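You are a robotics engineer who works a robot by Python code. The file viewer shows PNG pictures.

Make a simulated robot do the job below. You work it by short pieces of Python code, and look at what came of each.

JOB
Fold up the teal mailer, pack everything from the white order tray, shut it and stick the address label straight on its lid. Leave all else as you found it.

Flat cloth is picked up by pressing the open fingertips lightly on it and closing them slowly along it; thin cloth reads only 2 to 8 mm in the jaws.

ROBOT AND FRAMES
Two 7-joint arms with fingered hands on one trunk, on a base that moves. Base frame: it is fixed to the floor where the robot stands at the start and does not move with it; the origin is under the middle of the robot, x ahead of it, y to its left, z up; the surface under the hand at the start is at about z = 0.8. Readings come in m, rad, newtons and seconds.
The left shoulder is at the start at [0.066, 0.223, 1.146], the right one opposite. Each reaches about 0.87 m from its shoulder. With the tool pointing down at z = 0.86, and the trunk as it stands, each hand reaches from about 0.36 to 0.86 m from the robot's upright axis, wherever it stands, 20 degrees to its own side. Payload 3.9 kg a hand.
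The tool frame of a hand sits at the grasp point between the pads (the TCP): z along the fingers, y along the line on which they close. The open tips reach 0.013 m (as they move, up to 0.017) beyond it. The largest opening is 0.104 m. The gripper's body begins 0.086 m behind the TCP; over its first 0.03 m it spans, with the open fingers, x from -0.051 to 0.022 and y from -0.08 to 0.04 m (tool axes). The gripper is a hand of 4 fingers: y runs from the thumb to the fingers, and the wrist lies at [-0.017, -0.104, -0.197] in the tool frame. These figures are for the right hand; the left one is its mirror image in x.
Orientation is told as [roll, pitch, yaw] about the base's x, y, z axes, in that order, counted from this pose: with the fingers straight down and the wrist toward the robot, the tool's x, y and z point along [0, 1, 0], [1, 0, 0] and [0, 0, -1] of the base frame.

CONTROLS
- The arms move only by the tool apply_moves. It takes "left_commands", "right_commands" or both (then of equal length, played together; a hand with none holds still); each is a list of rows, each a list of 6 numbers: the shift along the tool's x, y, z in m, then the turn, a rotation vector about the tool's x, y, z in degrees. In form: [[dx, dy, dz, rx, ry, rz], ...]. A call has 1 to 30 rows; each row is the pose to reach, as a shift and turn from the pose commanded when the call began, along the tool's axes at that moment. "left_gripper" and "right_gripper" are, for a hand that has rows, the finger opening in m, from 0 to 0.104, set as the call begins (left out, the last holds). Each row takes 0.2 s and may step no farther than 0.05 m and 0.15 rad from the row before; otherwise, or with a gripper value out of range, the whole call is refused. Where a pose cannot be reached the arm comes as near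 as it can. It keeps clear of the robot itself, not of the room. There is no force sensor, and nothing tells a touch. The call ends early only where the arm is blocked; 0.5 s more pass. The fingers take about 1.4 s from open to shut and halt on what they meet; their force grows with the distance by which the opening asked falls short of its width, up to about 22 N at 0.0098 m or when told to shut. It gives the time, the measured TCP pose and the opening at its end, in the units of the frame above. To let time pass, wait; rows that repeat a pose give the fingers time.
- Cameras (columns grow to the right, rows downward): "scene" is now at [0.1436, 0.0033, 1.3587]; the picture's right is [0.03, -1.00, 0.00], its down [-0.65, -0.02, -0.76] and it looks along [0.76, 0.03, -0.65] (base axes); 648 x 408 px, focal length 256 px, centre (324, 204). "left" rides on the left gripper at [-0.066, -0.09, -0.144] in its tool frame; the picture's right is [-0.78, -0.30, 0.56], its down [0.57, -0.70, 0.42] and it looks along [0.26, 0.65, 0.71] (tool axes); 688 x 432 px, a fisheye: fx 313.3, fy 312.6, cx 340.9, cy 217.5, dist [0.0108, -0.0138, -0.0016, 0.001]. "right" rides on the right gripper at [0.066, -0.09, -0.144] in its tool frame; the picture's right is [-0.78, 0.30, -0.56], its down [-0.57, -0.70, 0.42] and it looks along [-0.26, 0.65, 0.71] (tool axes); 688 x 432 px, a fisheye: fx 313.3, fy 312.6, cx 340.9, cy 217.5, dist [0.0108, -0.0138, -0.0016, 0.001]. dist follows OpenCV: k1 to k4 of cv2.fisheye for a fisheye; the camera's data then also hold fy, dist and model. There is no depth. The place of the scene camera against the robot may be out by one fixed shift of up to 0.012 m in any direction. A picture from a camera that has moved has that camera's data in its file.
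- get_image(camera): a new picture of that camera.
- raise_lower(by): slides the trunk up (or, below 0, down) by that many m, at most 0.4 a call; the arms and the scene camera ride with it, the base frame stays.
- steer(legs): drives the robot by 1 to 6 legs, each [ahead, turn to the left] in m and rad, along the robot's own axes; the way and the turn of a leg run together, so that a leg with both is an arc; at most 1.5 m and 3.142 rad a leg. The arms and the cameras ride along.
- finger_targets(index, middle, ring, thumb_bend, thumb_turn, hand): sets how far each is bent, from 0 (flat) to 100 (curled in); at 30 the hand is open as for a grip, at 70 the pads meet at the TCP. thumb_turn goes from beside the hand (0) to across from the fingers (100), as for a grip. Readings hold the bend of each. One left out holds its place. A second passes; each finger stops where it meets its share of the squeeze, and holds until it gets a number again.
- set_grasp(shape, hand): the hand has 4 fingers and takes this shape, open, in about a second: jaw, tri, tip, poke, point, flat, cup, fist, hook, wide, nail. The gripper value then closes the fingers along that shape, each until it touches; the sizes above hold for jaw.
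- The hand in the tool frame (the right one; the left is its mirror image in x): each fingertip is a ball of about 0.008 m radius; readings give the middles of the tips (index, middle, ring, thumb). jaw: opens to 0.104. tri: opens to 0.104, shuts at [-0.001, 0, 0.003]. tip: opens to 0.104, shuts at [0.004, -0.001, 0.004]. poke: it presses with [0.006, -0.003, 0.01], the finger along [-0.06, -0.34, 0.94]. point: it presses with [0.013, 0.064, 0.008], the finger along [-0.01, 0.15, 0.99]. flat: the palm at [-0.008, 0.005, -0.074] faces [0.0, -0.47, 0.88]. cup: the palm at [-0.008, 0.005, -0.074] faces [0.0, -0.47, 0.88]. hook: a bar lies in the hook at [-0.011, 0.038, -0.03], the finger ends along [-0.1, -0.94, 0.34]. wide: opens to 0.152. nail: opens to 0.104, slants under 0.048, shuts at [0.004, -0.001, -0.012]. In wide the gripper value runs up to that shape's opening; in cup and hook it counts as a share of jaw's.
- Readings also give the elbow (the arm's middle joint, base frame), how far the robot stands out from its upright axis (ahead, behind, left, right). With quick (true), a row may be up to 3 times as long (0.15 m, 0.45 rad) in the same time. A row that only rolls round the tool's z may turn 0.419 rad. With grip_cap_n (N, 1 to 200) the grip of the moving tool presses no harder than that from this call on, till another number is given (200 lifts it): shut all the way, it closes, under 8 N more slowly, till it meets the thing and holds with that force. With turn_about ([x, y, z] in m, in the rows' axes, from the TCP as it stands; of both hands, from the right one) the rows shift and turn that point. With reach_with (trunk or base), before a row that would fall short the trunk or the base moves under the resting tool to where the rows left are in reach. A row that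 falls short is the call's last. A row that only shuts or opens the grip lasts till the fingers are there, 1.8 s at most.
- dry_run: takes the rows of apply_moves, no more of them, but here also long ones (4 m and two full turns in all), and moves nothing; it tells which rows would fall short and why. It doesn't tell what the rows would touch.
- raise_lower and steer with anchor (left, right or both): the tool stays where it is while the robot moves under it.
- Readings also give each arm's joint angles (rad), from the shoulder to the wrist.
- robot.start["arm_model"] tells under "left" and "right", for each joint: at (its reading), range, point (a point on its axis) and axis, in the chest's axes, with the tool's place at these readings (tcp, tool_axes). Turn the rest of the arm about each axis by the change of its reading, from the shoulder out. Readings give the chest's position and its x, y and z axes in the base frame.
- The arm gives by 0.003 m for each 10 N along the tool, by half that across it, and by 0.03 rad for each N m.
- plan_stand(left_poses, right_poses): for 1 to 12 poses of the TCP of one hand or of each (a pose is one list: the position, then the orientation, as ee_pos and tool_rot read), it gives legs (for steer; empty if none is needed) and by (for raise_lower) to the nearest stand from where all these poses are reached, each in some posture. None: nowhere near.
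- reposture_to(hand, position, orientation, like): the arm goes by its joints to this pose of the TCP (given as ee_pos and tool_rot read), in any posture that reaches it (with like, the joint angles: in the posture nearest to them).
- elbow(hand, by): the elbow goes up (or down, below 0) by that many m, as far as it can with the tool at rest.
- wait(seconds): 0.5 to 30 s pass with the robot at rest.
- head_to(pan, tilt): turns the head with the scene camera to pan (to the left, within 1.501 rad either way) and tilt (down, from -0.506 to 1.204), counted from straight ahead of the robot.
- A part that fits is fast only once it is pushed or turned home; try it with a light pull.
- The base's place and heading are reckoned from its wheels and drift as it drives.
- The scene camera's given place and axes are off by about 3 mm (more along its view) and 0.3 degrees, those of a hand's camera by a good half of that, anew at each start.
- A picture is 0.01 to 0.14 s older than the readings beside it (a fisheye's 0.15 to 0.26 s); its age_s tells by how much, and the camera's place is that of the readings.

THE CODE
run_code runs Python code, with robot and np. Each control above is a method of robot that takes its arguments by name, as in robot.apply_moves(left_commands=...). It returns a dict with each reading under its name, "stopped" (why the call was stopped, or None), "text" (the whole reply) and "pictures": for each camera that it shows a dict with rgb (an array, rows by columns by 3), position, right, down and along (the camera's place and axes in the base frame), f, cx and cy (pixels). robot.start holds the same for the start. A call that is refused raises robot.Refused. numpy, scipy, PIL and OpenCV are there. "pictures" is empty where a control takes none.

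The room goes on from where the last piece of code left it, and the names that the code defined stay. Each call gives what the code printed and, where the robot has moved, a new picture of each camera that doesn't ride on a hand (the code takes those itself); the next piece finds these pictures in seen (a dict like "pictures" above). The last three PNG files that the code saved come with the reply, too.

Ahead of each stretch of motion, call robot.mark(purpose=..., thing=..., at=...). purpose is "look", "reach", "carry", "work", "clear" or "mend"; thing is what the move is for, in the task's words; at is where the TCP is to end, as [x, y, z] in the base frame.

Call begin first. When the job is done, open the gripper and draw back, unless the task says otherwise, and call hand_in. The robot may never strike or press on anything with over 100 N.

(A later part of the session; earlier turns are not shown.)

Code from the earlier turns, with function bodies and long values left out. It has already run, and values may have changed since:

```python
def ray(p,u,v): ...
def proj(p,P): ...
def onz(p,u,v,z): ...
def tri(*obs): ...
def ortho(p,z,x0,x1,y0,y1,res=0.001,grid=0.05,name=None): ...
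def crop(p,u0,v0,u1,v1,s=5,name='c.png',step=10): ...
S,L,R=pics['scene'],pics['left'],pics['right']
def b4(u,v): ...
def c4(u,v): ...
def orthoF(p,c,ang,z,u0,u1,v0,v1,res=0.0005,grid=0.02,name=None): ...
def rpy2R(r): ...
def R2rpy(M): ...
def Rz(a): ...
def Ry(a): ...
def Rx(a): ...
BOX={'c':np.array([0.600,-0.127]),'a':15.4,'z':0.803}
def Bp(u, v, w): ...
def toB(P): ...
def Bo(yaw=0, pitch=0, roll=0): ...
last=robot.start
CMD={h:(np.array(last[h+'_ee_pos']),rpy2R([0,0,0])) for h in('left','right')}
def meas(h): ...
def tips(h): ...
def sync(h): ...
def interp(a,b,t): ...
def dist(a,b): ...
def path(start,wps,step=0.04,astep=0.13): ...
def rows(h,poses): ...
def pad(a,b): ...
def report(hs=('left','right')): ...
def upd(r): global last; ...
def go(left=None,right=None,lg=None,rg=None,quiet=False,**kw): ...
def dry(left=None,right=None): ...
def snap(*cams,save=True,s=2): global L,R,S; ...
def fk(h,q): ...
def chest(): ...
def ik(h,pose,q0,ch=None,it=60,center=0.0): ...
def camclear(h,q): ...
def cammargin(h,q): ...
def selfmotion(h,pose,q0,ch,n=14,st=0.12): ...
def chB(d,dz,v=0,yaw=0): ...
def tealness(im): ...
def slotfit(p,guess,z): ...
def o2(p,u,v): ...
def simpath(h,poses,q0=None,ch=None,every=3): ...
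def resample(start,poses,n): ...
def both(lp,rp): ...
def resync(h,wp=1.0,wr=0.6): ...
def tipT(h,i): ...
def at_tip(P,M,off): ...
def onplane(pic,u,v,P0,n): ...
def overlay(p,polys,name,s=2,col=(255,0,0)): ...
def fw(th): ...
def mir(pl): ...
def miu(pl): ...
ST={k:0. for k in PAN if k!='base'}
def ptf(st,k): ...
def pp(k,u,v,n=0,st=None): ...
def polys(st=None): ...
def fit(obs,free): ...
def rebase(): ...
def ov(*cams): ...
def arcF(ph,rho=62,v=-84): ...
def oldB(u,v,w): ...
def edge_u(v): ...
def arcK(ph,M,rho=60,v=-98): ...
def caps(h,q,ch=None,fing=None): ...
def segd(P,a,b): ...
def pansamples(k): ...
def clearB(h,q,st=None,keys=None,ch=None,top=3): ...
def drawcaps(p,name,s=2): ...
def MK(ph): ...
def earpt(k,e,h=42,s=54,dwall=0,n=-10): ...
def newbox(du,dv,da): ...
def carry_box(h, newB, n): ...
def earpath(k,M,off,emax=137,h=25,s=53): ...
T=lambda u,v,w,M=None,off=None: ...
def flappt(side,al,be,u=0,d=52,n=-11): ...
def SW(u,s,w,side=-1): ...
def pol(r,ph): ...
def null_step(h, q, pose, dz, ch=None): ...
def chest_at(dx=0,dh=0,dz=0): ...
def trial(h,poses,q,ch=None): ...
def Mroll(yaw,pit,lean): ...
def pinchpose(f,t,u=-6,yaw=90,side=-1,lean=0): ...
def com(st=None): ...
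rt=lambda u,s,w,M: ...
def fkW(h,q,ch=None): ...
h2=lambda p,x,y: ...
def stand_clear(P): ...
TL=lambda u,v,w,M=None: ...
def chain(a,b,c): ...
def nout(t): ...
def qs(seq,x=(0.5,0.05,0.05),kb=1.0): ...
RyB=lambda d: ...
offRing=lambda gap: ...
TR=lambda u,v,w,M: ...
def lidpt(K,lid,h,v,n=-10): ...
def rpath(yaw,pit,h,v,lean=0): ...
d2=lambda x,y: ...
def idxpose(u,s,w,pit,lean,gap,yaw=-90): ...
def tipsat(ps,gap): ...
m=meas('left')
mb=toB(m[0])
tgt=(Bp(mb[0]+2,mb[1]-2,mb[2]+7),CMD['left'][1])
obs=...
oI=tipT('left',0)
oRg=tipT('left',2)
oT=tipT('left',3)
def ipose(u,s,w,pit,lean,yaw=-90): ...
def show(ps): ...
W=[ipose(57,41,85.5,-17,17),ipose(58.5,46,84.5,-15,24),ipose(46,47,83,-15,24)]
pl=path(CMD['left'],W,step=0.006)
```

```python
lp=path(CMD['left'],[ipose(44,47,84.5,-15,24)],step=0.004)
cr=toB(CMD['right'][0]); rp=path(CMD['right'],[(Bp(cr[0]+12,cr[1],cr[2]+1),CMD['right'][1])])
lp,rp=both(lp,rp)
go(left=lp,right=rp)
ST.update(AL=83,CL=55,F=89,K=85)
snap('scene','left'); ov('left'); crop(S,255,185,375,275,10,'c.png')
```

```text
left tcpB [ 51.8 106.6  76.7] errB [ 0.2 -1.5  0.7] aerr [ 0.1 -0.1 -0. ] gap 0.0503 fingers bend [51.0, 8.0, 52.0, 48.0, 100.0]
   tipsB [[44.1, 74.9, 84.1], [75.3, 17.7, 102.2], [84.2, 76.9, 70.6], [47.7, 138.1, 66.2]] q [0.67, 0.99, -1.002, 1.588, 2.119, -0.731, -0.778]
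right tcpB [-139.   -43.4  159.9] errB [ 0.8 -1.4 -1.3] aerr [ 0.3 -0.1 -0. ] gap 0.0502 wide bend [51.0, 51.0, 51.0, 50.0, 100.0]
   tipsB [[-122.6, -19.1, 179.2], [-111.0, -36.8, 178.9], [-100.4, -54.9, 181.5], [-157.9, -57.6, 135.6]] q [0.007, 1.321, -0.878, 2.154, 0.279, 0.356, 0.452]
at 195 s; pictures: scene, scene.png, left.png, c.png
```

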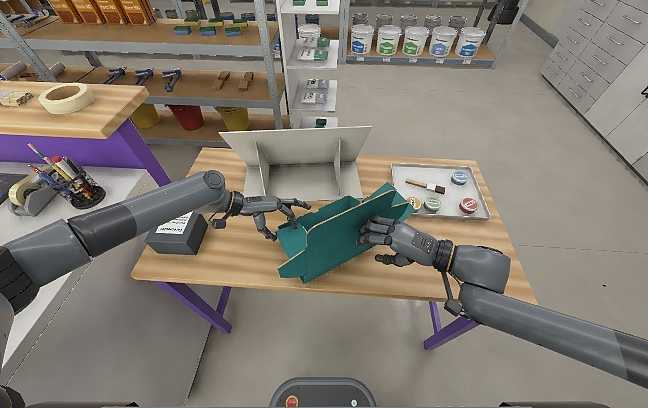

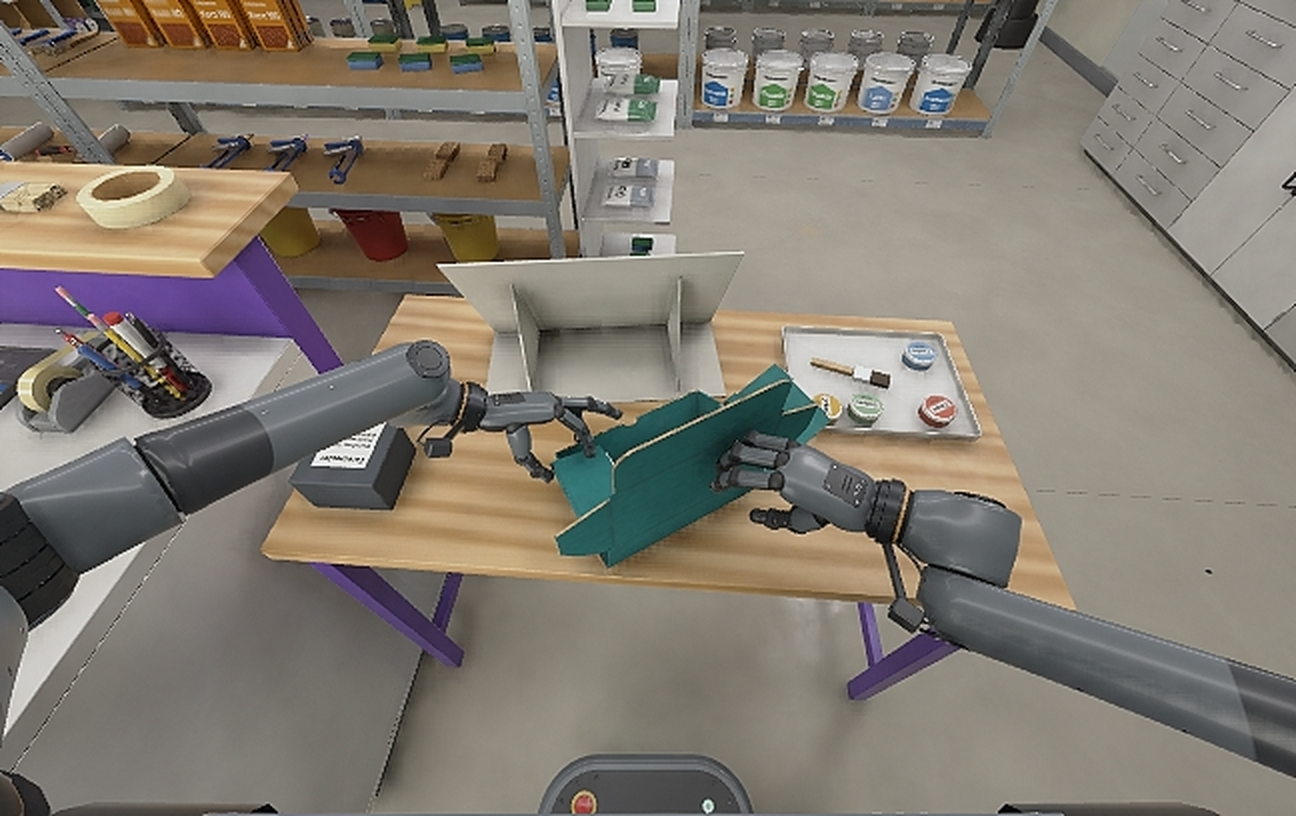

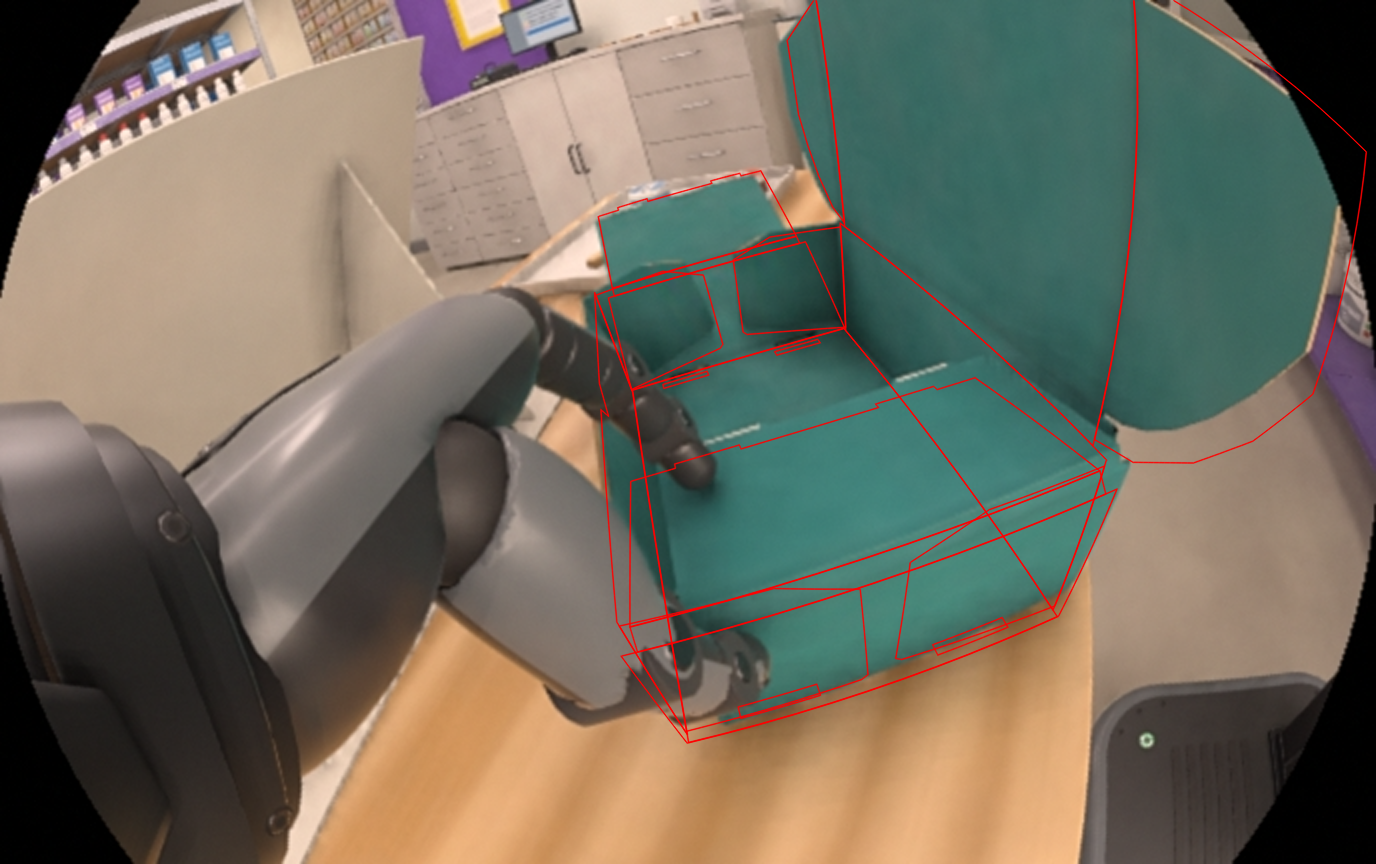

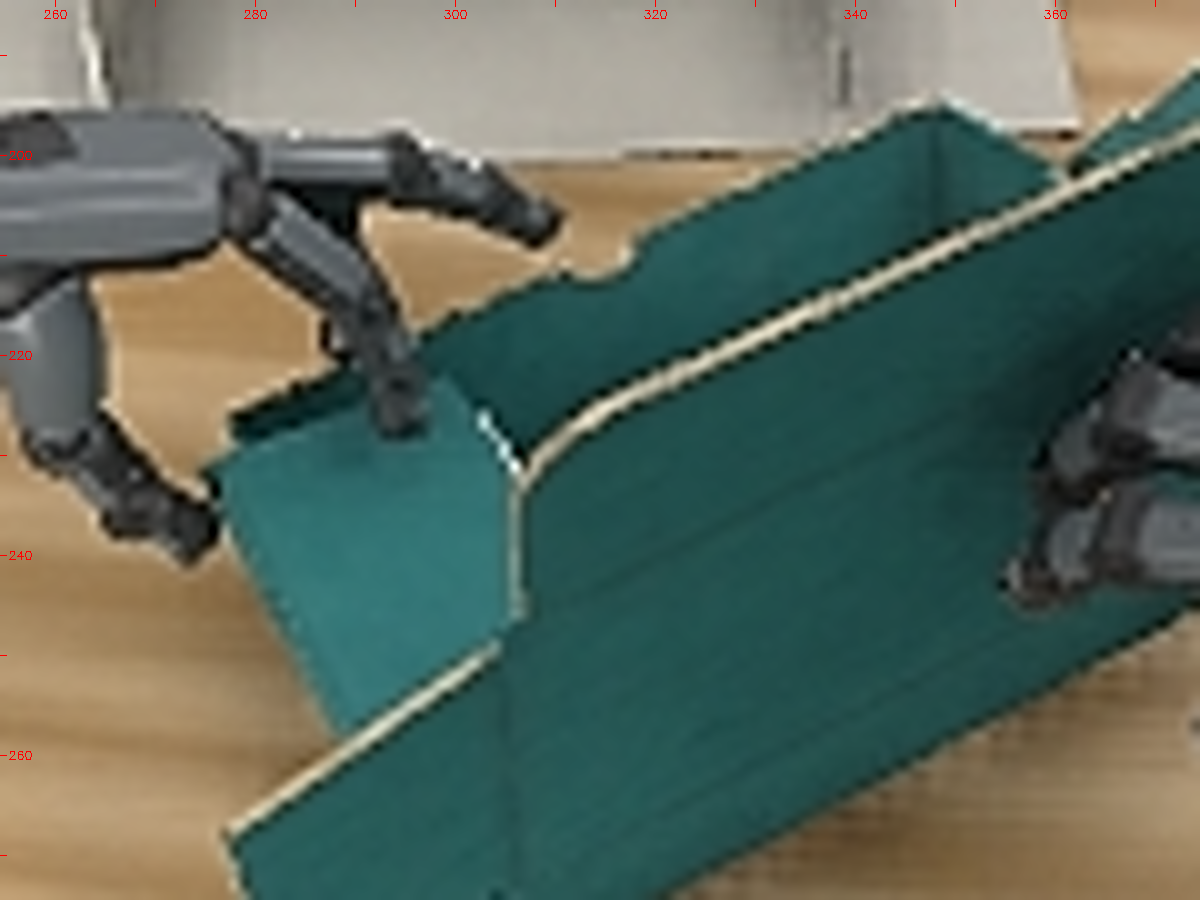

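```python
ST.update(da=3,F=82)
obs=[(L,(1060,598),'AL',(-74,124.5)),(L,(724,722),'AL',(74,124.5)),(L,(1130,459),'AL',(-74,201)),(L,(985,353),'CL',(-66.5,280)),(L,(1116,430),'K',(-148.5,121)),(L,(838,224),'K',(-148.5,-121)),(L,(1308,352),'DL',(-210,179)),(L,(754,177),'CR',(-66.5,-280)),(L,(585,297),'F',(148,-121)),(L,(760,427),'CL',(26,281)),(L,(897,380),'CL',(-26,281)),(L,(946,365),'CL',(-50,281)),(L,(714,330),'FR',(78,-189.5)),
(S,d2(348.5,195),'F',(148,-121)),(S,(609,567),'base',(-74,124.5)),(S,d2(276.5,267.5),'DL',(-261,179)),(S,(777,364),'CR',(66.5,-280)),(S,d2(277.5,226),'F',(148,121)),(S,d2(311,211.5),'F',(148,11)),(S,d2(318,209),'F',(148,-11)),(S,d2(299,222),'CL',(66.5,280)),(S,d2(274.5,232),'AL',(74,201))]
fit(obs,['du','dv','da','K','F','AL','CL','AR'])
rebase(); ov('left'); report(); print(pp('F',148,77).round(1))
print(np.degrees(R2rpy(Rz(-BOX['a'])@CMD['right'][1])))
oRr=tipT('right',2); oMr=tipT('right',1)
cur=toB(CMD['right'][0]+CMD['right'][1]@oRr); print(cur)
for yaw in (42,30,20):
    M=Bo(yaw,-42); W_=[at_tip(Bp(cur[0],55,cur[2]),M,oRr),at_tip(Bp(cur[0]+25,55,cur[2]),M,oRr)]
    o,q=trial('right',path(CMD['right'],W_),np.array(last['right_joint angles'])); print(yaw,o[:,0].round(),o[:,1].max().round(4),o[:,2].min().round(2),q.round(2))
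```

```text
{'du': -6.7, 'dv': -6.3, 'da': 2.6, 'K': 85.3, 'F': 81.2, 'AL': 81.7, 'CL': 53.3, 'AR': 30.0} res [5.7 3.  0.5 0.1 0.9 2.9 0.8 0.9 2.1 0.7 2.1 1.  1.3 1.7 1.5 1.1 0.9 0.8
 1.7 1.2 1.8 0.6]
{'c': array([ 0.62065557, -0.14580662]), 'a': 44.44583814293435, 'z': 0.8035}
left tcpB [ 63.5 110.2  76.7] errB [ 0.1 -1.5  0.7] aerr [ 0.1 -0.1 -0. ] gap 0.0503 fingers bend [51.0, 8.0, 52.0, 48.0, 100.0]
   tipsB [[54.4, 78.8, 84.1], [83.0, 20.3, 102.2], [94.6, 79.0, 70.6], [60.8, 141.8, 66.2]] q [0.67, 0.99, -1.002, 1.588, 2.119, -0.731, -0.778]
right tcpB [-133.8  -31.2  159.9] errB [ 0.7 -1.5 -1.3] aerr [ 0.3 -0.1 -0. ] gap 0.0502 wide bend [51.0, 51.0, 51.0, 50.0, 100.0]
   tipsB [[-116.3, -7.7, 179.2], [-105.5, -25.8, 178.9], [-95.8, -44.5, 181.5], [-153.3, -44.5, 135.6]] q [0.007, 1.321, -0.878, 2.154, 0.279, 0.356, 0.452]
[84.8 77.  73.7]
[-3.18055468e-15 -4.20000000e+01  3.32097712e+01]
[-96.36955864 -42.91646675 182.59016409]
42 [3. 3. 3. 4.] 0.0 0.29 [ 0.25  1.17 -1.12  2.17  0.17  0.23  0.5 ]
30 [2. 1. 1. 1.] 0.0001 0.2 [-0.09  0.97 -0.88  2.27  0.2  -0.03  0.28]
20 [1. 1. 1. 1.] 0.0 0.16 [-0.32  0.7  -0.78  2.3   0.11 -0.19  0.13]
at 195 s; pictures: left.png
```

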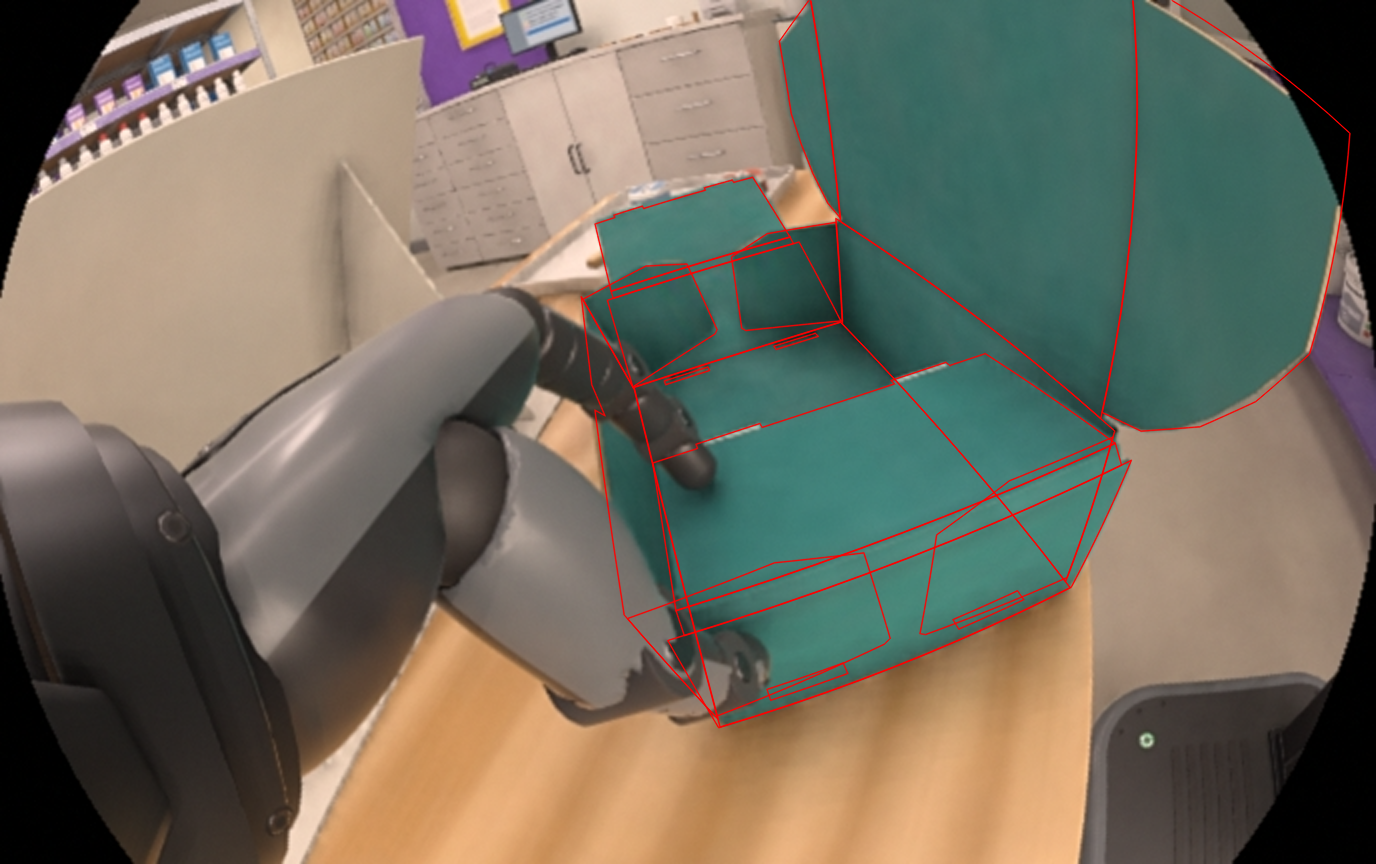

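```python
M=Bo(34,-42)
W_=[at_tip(Bp(-94,72,128),M,oRr),at_tip(Bp(-78,72,128),M,oRr)]
rp=path(CMD['right'],[(*W_[0],0.03),(*W_[1],0.005)])
o,q=trial('right',rp,np.array(last['right_joint angles'])); print(o[:,0].round(),q.round(2))
robot.mark(purpose='work',thing='back wall and lid of the mailer',at=rp[-1][0].round(3).tolist())
go(right=rp)
ST.update(F=86,K=90)
snap('scene','left'); ov('left'); crop(S,255,185,375,275,10,'c.png')
```

```text
[2. 2. 1. 1. 1. 1. 1. 1. 1.] [-0.02  0.94 -1.01  2.1   0.17  0.12  0.27]
right tcpB [-117.3   84.1  106.3] errB [-1.  -0.5 -0.3] aerr [ 0.3 -0.1 -0.3] gap 0.0502 wide bend [51.0, 51.0, 51.0, 50.0, 100.0]
   tipsB [[-100.0, 107.8, 125.6], [-89.0, 89.8, 125.3], [-79.3, 70.8, 127.9], [-136.7, 70.7, 82.0]] q [-0.038, 0.935, -1.002, 2.101, 0.164, 0.124, 0.264]
at 197 s; pictures: scene, scene.png, left.png, c.png
```

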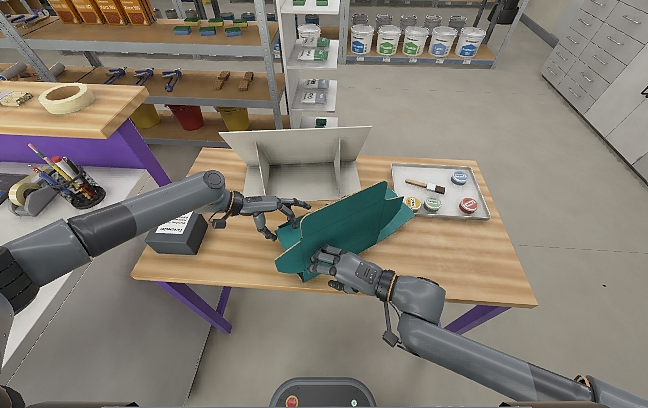

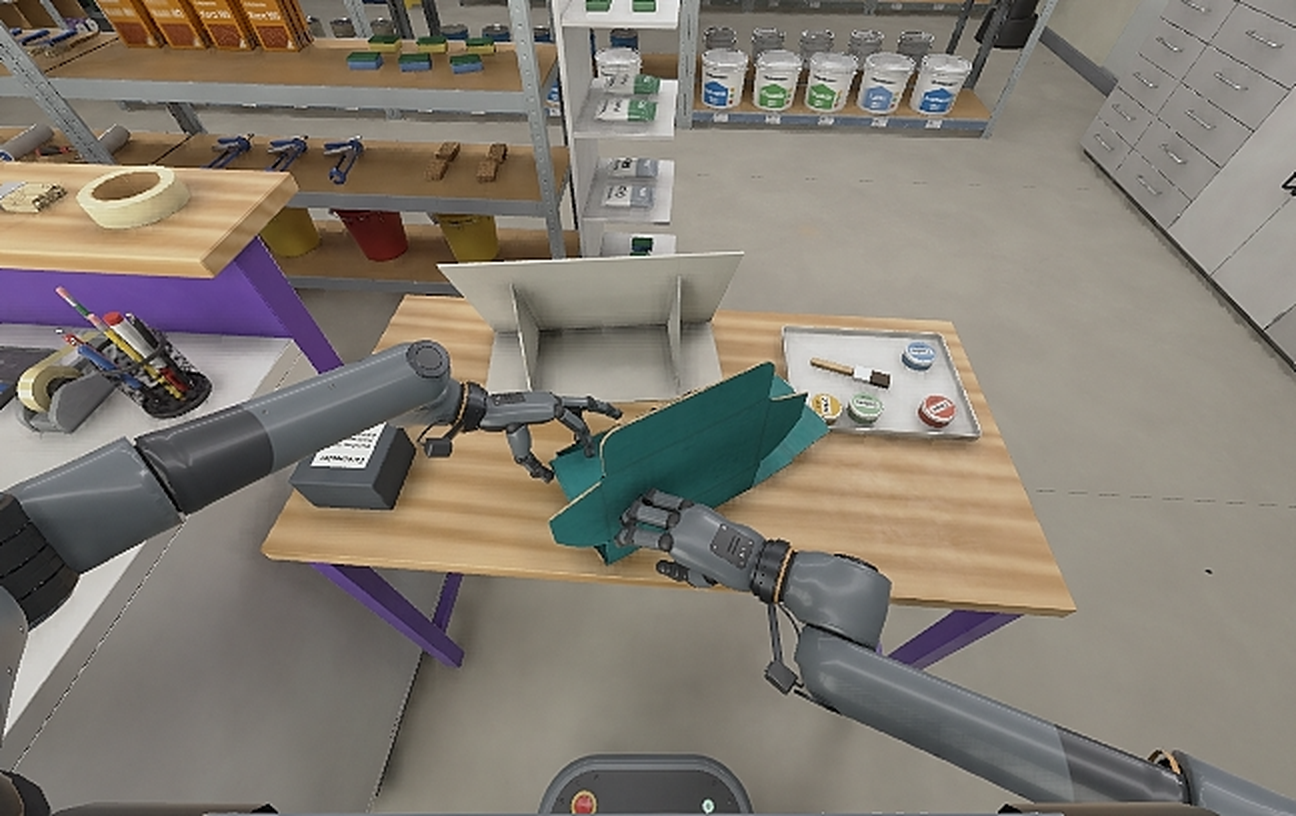

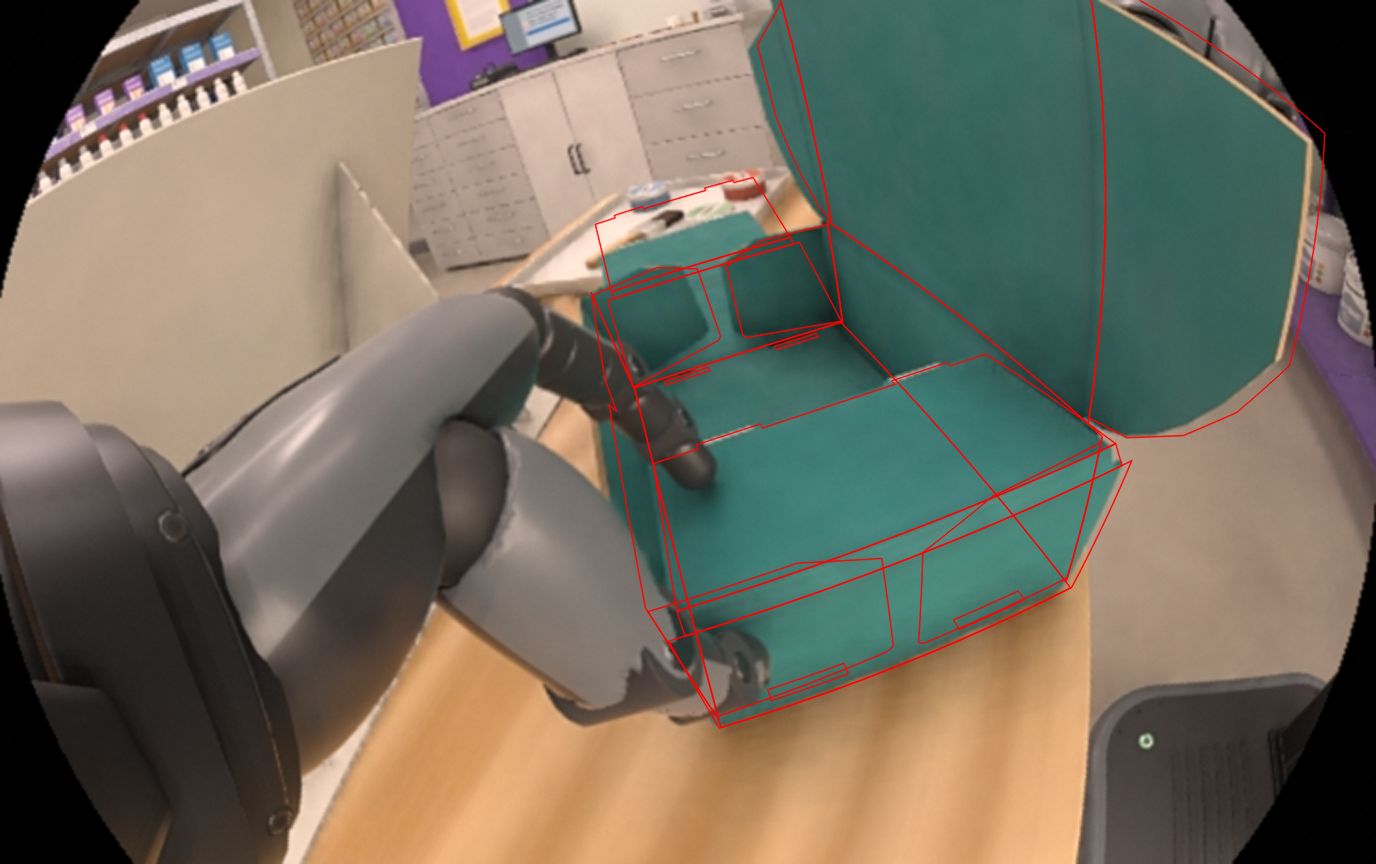

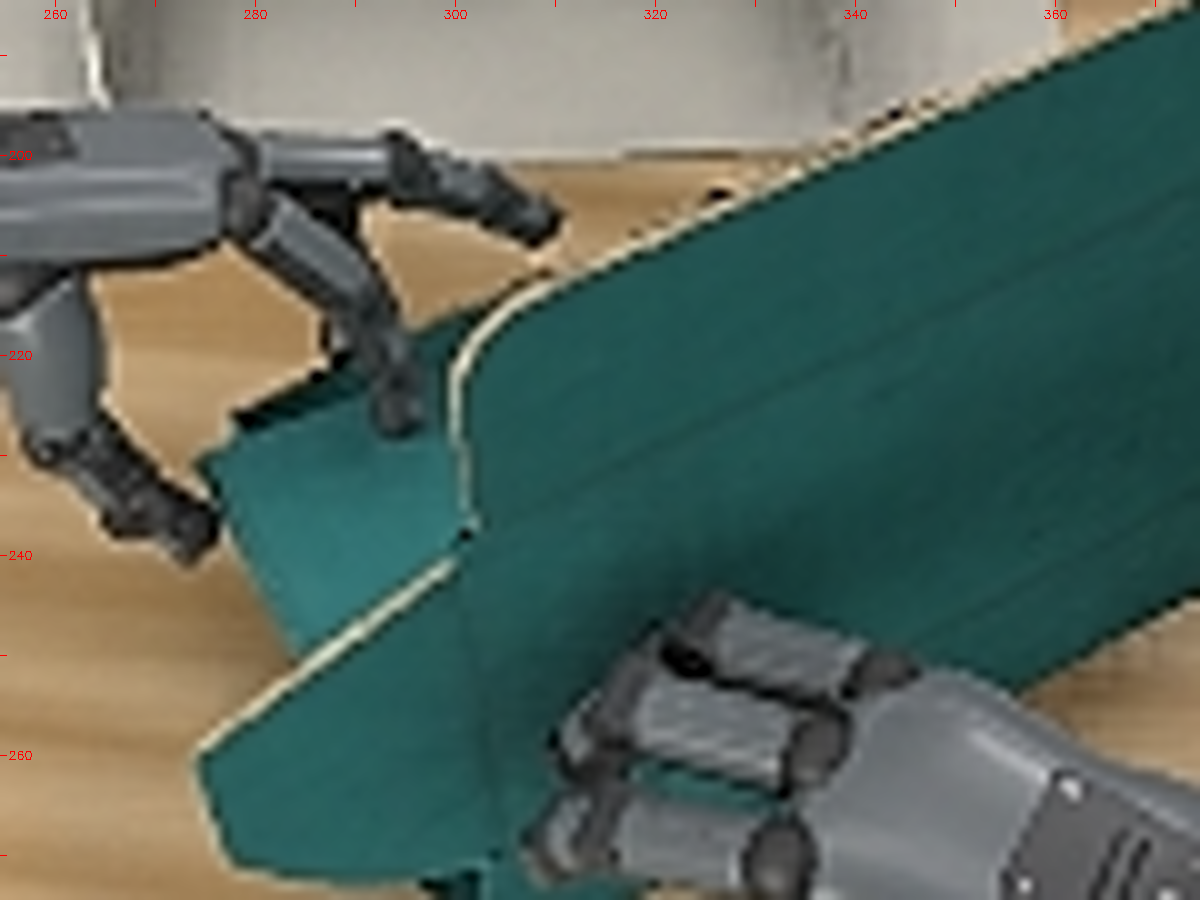

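```python
ST.update(du=2,K=91,F=83,AR=17); rebase()
oI=tipT('left',0); oRg=tipT('left',2); oT=tipT('left',3)
print(toB(tips('left')).round(1))
W=[ipose(46,47,83,-15,24),ipose(45,49,72,-12,22),ipose(45,48,62,-9,20)]
for w_ in W: show(w_)
robot.mark(purpose='work',thing='left side flap of the mailer',at=W[-1][0].round(3).tolist())
go(left=path(CMD['left'],W[:2],step=0.004))
ST.update(AL=86,BL=52,CL=62,F=87)
snap('scene','left'); ov('left'); crop(S,255,185,375,275,10,'c.png')
```

```text
{'c': array([ 0.62208339, -0.14440615]), 'a': 44.44583814293435, 'z': 0.8035}
[[ 52.4  78.8  84.4]
 [ 81.   20.3 102.7]
 [ 92.7  78.9  70.9]
 [ 58.9 141.7  66.5]]
[[46.0, 77.5, 83.0], [86.1, 79.5, 69.4], [49.5, 140.7, 65.1]]
[[45.0, 75.5, 72.0], [85.6, 77.3, 59.9], [50.4, 139.4, 57.4]]
[[45.0, 76.5, 62.0], [86.1, 78.1, 51.4], [52.1, 140.9, 50.7]]
left tcpB [ 54.6 106.7  65.6] errB [ 1.  -0.7 -0.8] aerr [-0.1 -0.1 -0.1] gap 0.05 fingers bend [51.0, 8.0, 52.0, 48.0, 100.0]
   tipsB [[46.0, 74.9, 71.3], [75.3, 16.2, 87.8], [86.5, 75.2, 60.3], [51.5, 138.7, 56.4]] q [0.698, 1.002, -1.075, 1.644, 2.019, -0.644, -0.672]
at 198 s; pictures: scene, scene.png, left.png, c.png
```

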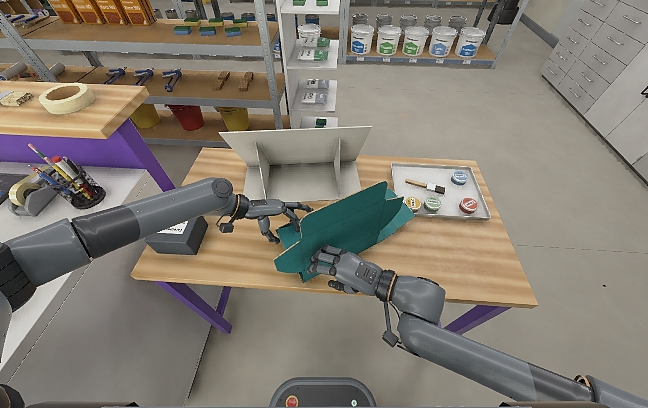

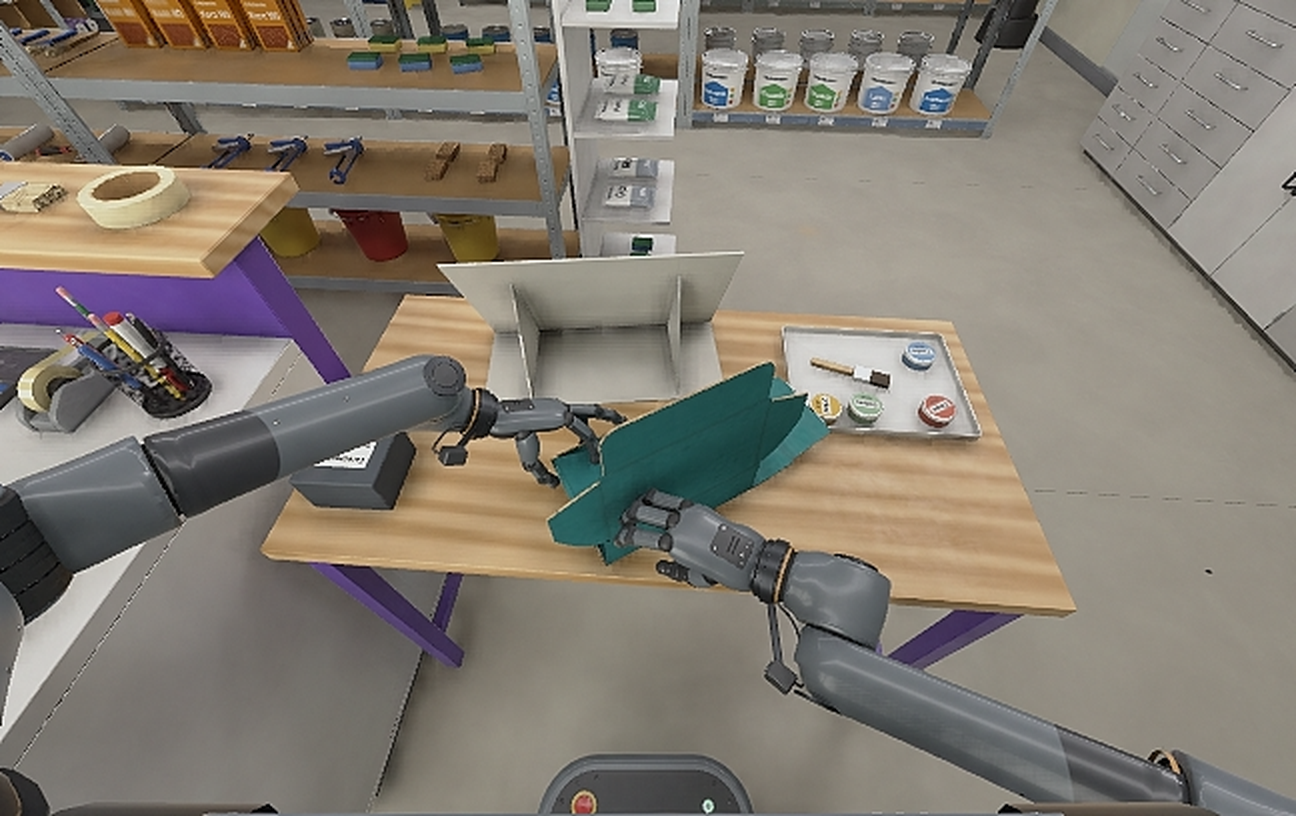

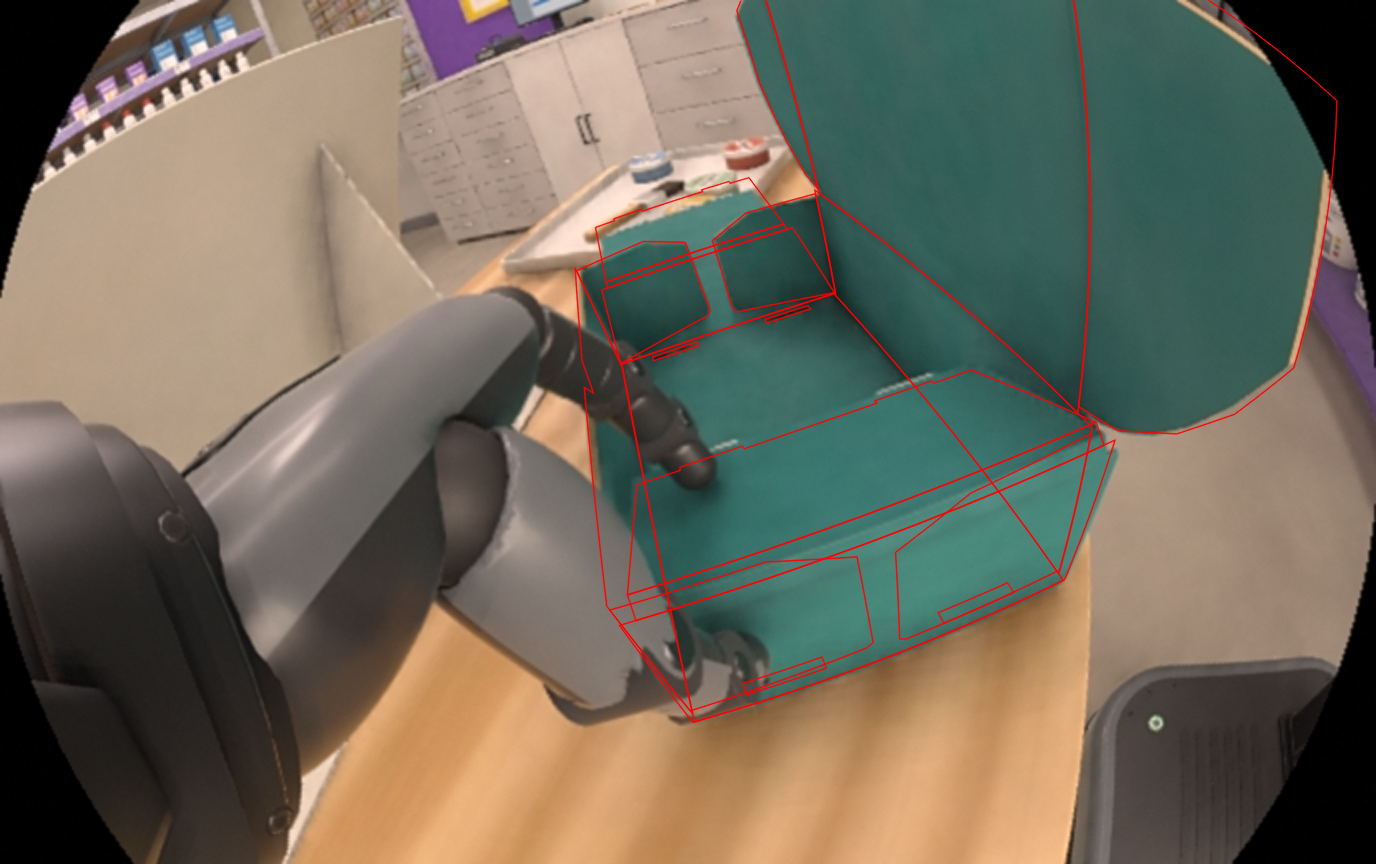

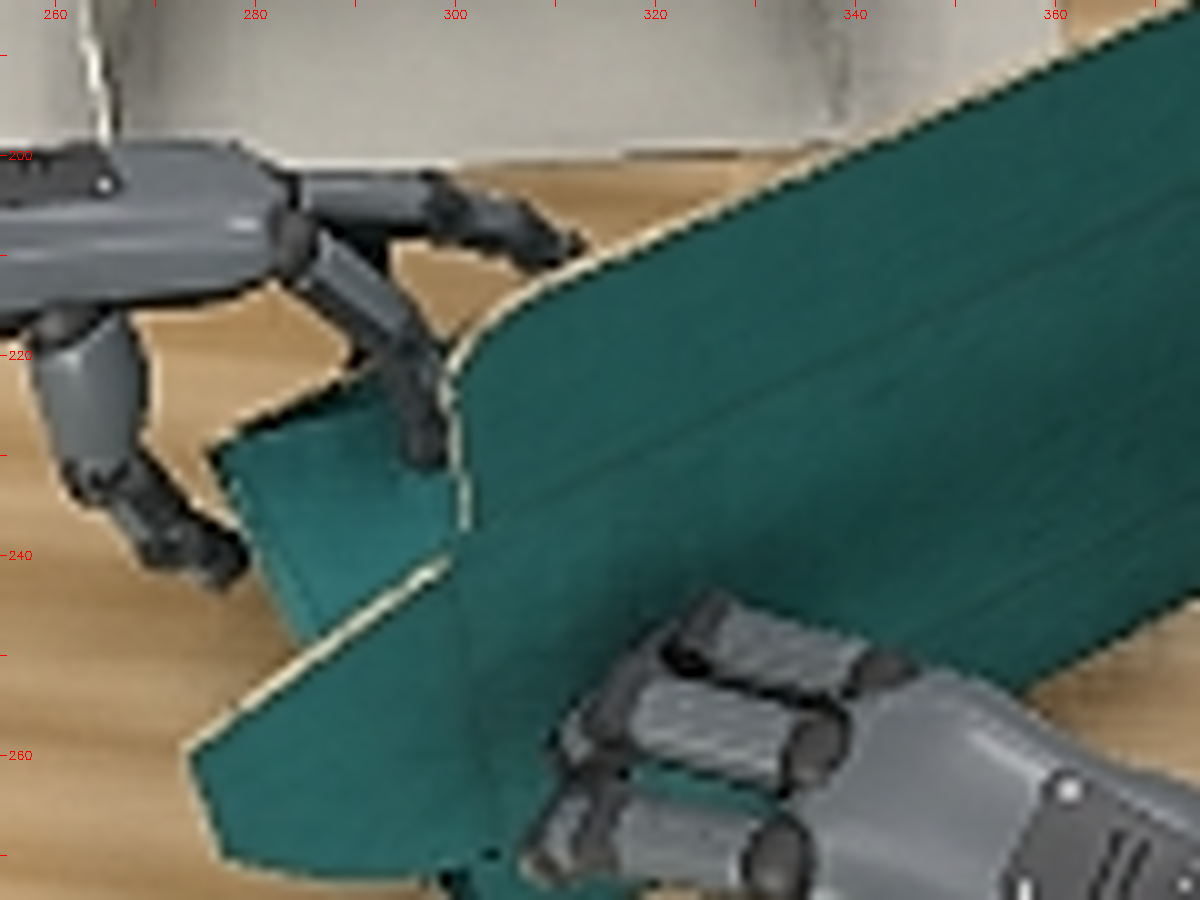

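```python
W=[ipose(45,53,63,-18,22)]
for w_ in W: show(w_)
go(left=path(CMD['left'],W,step=0.004))
r=upd(robot.finger_targets(index=64,middle=0,hand='left')); report(['left'])
ST.update(AL=88,BL=64,CL=76,F=89)
snap('scene','left'); ov('left'); crop(S,255,185,375,275,10,'c.png')
```

```text
[[45.0, 71.5, 63.0], [85.6, 73.7, 50.7], [47.9, 133.8, 42.2]]
left tcpB [ 51.8 103.6  55. ] errB [-0.5  0.6  0.7] aerr [-0.3 -0.   0. ] gap 0.05 fingers bend [51.0, 8.0, 52.0, 48.0, 100.0]
   tipsB [[44.5, 72.1, 63.8], [76.4, 16.6, 85.8], [84.7, 74.2, 51.8], [47.3, 134.4, 42.8]] q [0.595, 0.967, -0.99, 1.611, 2.093, -0.611, -0.812]
left tcpB [ 52.  103.8  55.2] errB [-0.3  0.8  0.9] aerr [-0.3 -0.  -0. ] gap 0.0461 fingers bend [53.0, 0.0, 52.0, 49.0, 100.0]
   tipsB [[44.1, 76.1, 61.8], [81.5, 10.0, 98.1], [84.9, 74.3, 52.0], [47.6, 134.6, 43.0]] q [0.597, 0.967, -0.99, 1.611, 2.091, -0.611, -0.812]
at 201 s; pictures: scene, scene.png, left.png, c.png
```

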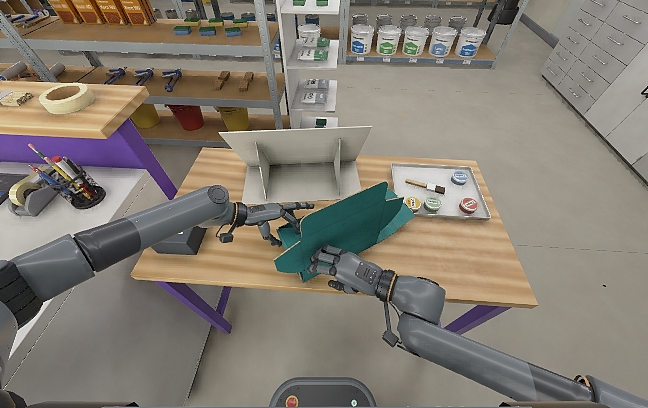

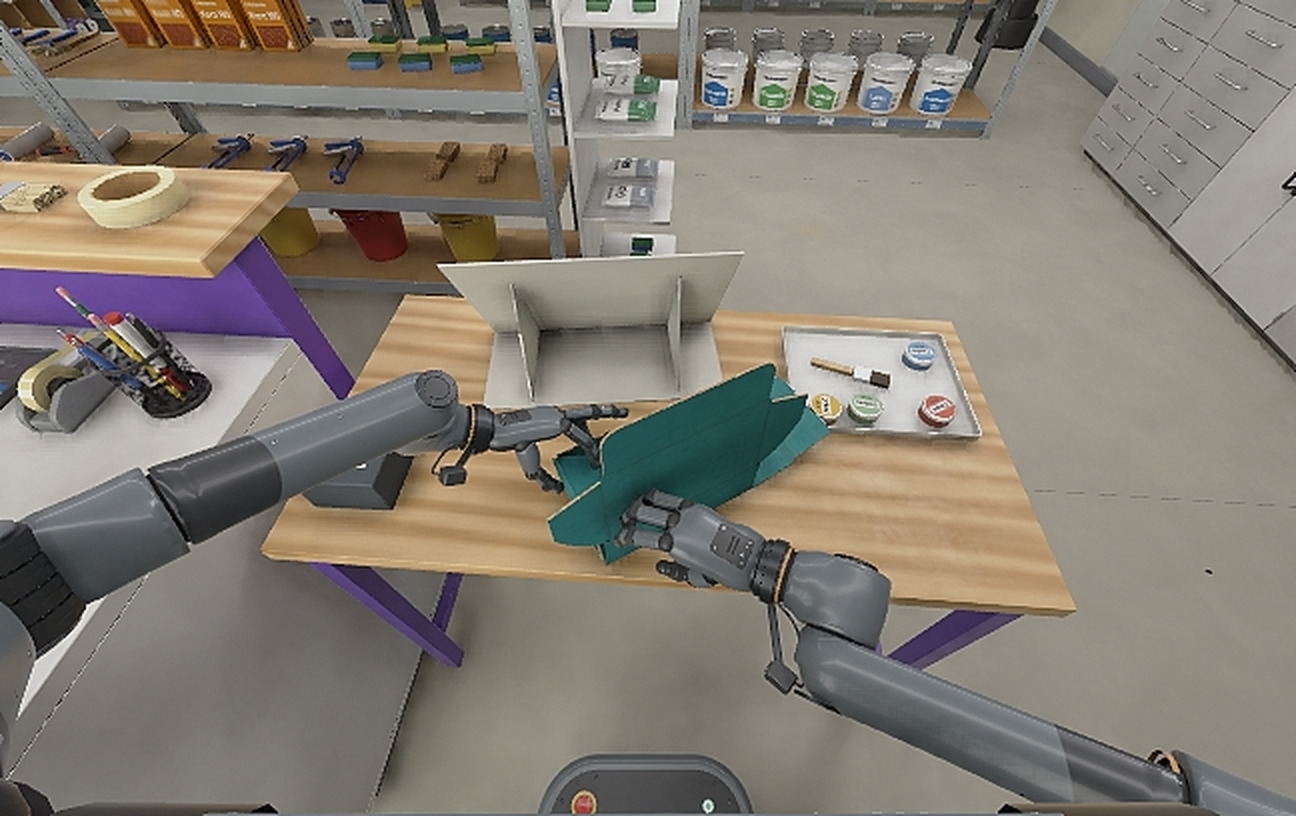

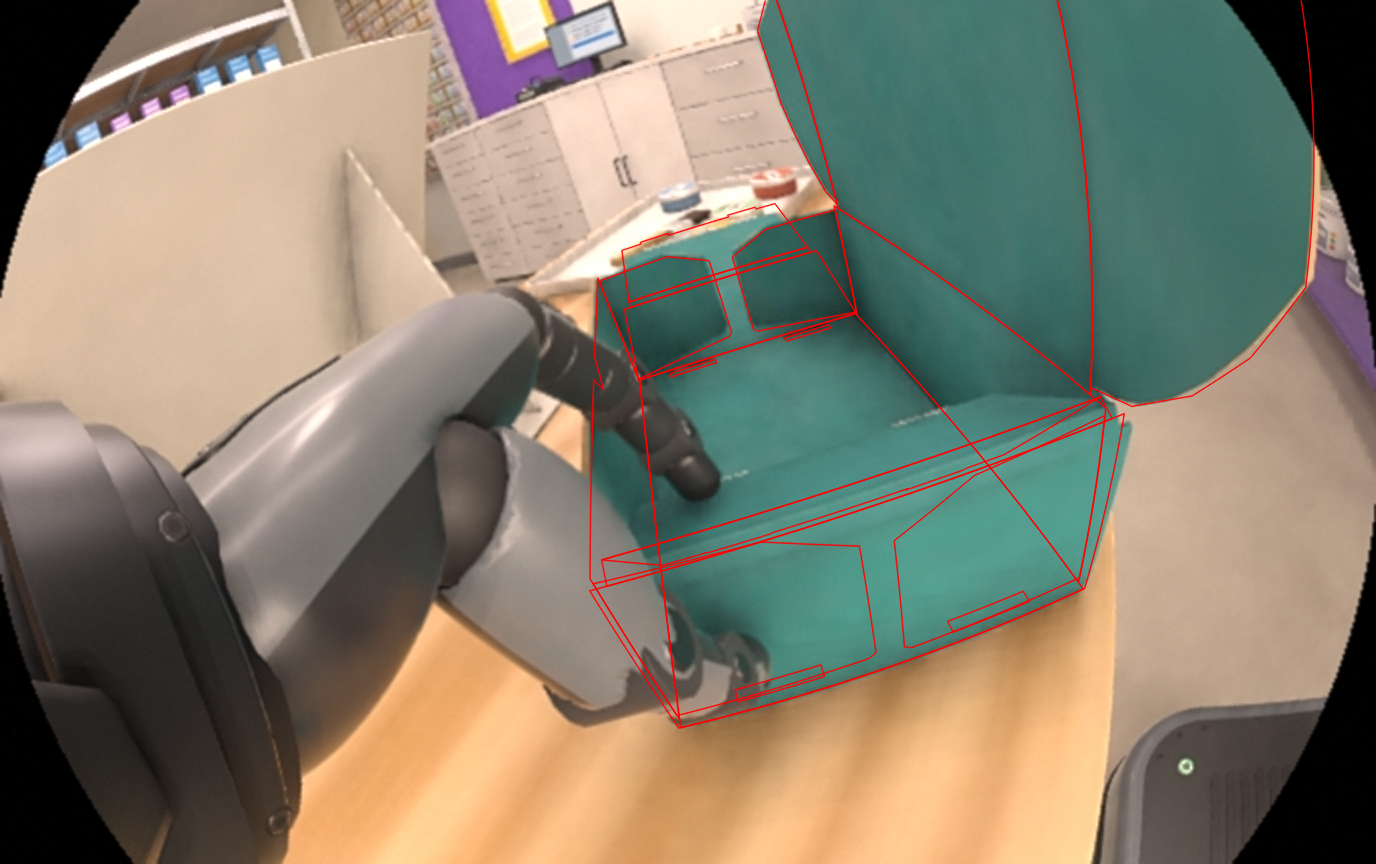

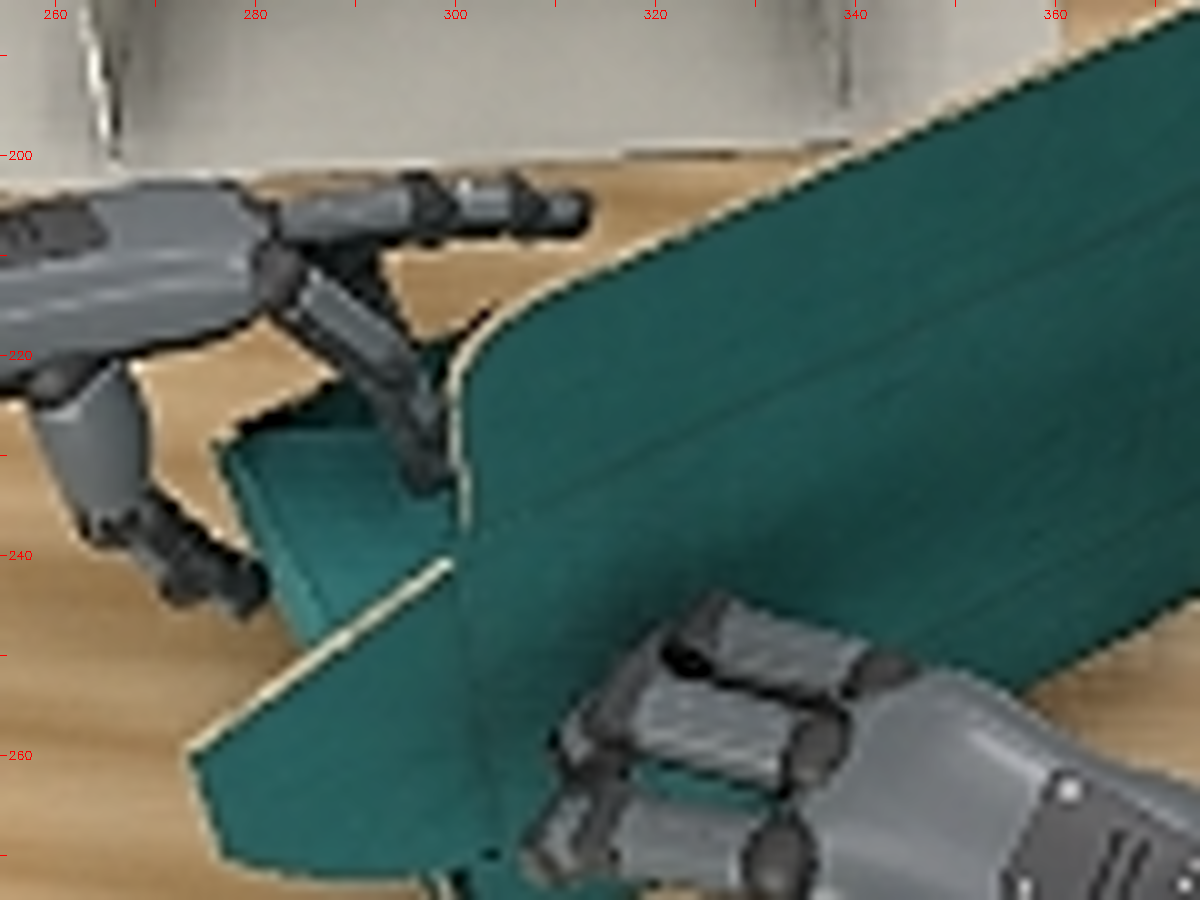

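```python
oI=tipT('left',0)
W=[ipose(43.5,49.5,61,-9,2)]; show(W[0])
go(left=path(CMD['left'],W,step=0.01,astep=0.09))
pz=pinchpose((45,49),(-9,46),u=53.5,side=1,lean=2); print(pz[1:],tipsat(pz[0],pz[1]))
go(left=path(CMD['left'],[pz[0]],step=0.003)+[pz[0]]*3,lg=0.038)
ST.update(AL=88,BL=62,CL=76)
snap('scene','left'); ov('left'); crop(S,255,185,375,275,10,'c.png')
```

```text
[[43.5, 75.0, 61.0], [85.6, 72.5, 65.3], [53.5, 135.3, 54.1]]
left tcpB [ 54.  102.6  61.4] errB [ 0.7 -0.3 -0.6] aerr [-0.1  0.   0. ] gap 0.0457 fingers bend [53.0, 0.0, 52.0, 50.0, 100.0]
   tipsB [[44.5, 73.6, 60.1], [66.6, 1.9, 96.3], [85.8, 72.0, 64.9], [53.6, 133.3, 53.6]] q [0.796, 1.098, -1.377, 1.894, 1.189, -0.321, -0.066]
(np.float64(0.038083269131959835), np.float64(-3.1798301198642345)) [[44.0, 79.0, 48.0], [65.0, 79.0, 48.0], [86.0, 81.0, 50.0], [53.0, 134.0, 47.0]]
left tcpB [ 53.8 108.6  49.9] errB [ 0.2  2.  -0.6] aerr [ 0.1  0.1 -0. ] gap 0.0343 jaw bend [65.0, 53.0, 61.0, 55.0, 100.0]
   tipsB [[45.9, 94.3, 46.8], [64.5, 78.1, 48.0], [84.6, 89.7, 48.5], [53.4, 135.5, 45.5]] q [0.826, 1.063, -1.391, 1.868, 1.162, -0.435, -0.026]
at 204 s; pictures: scene, scene.png, left.png, c.png
```

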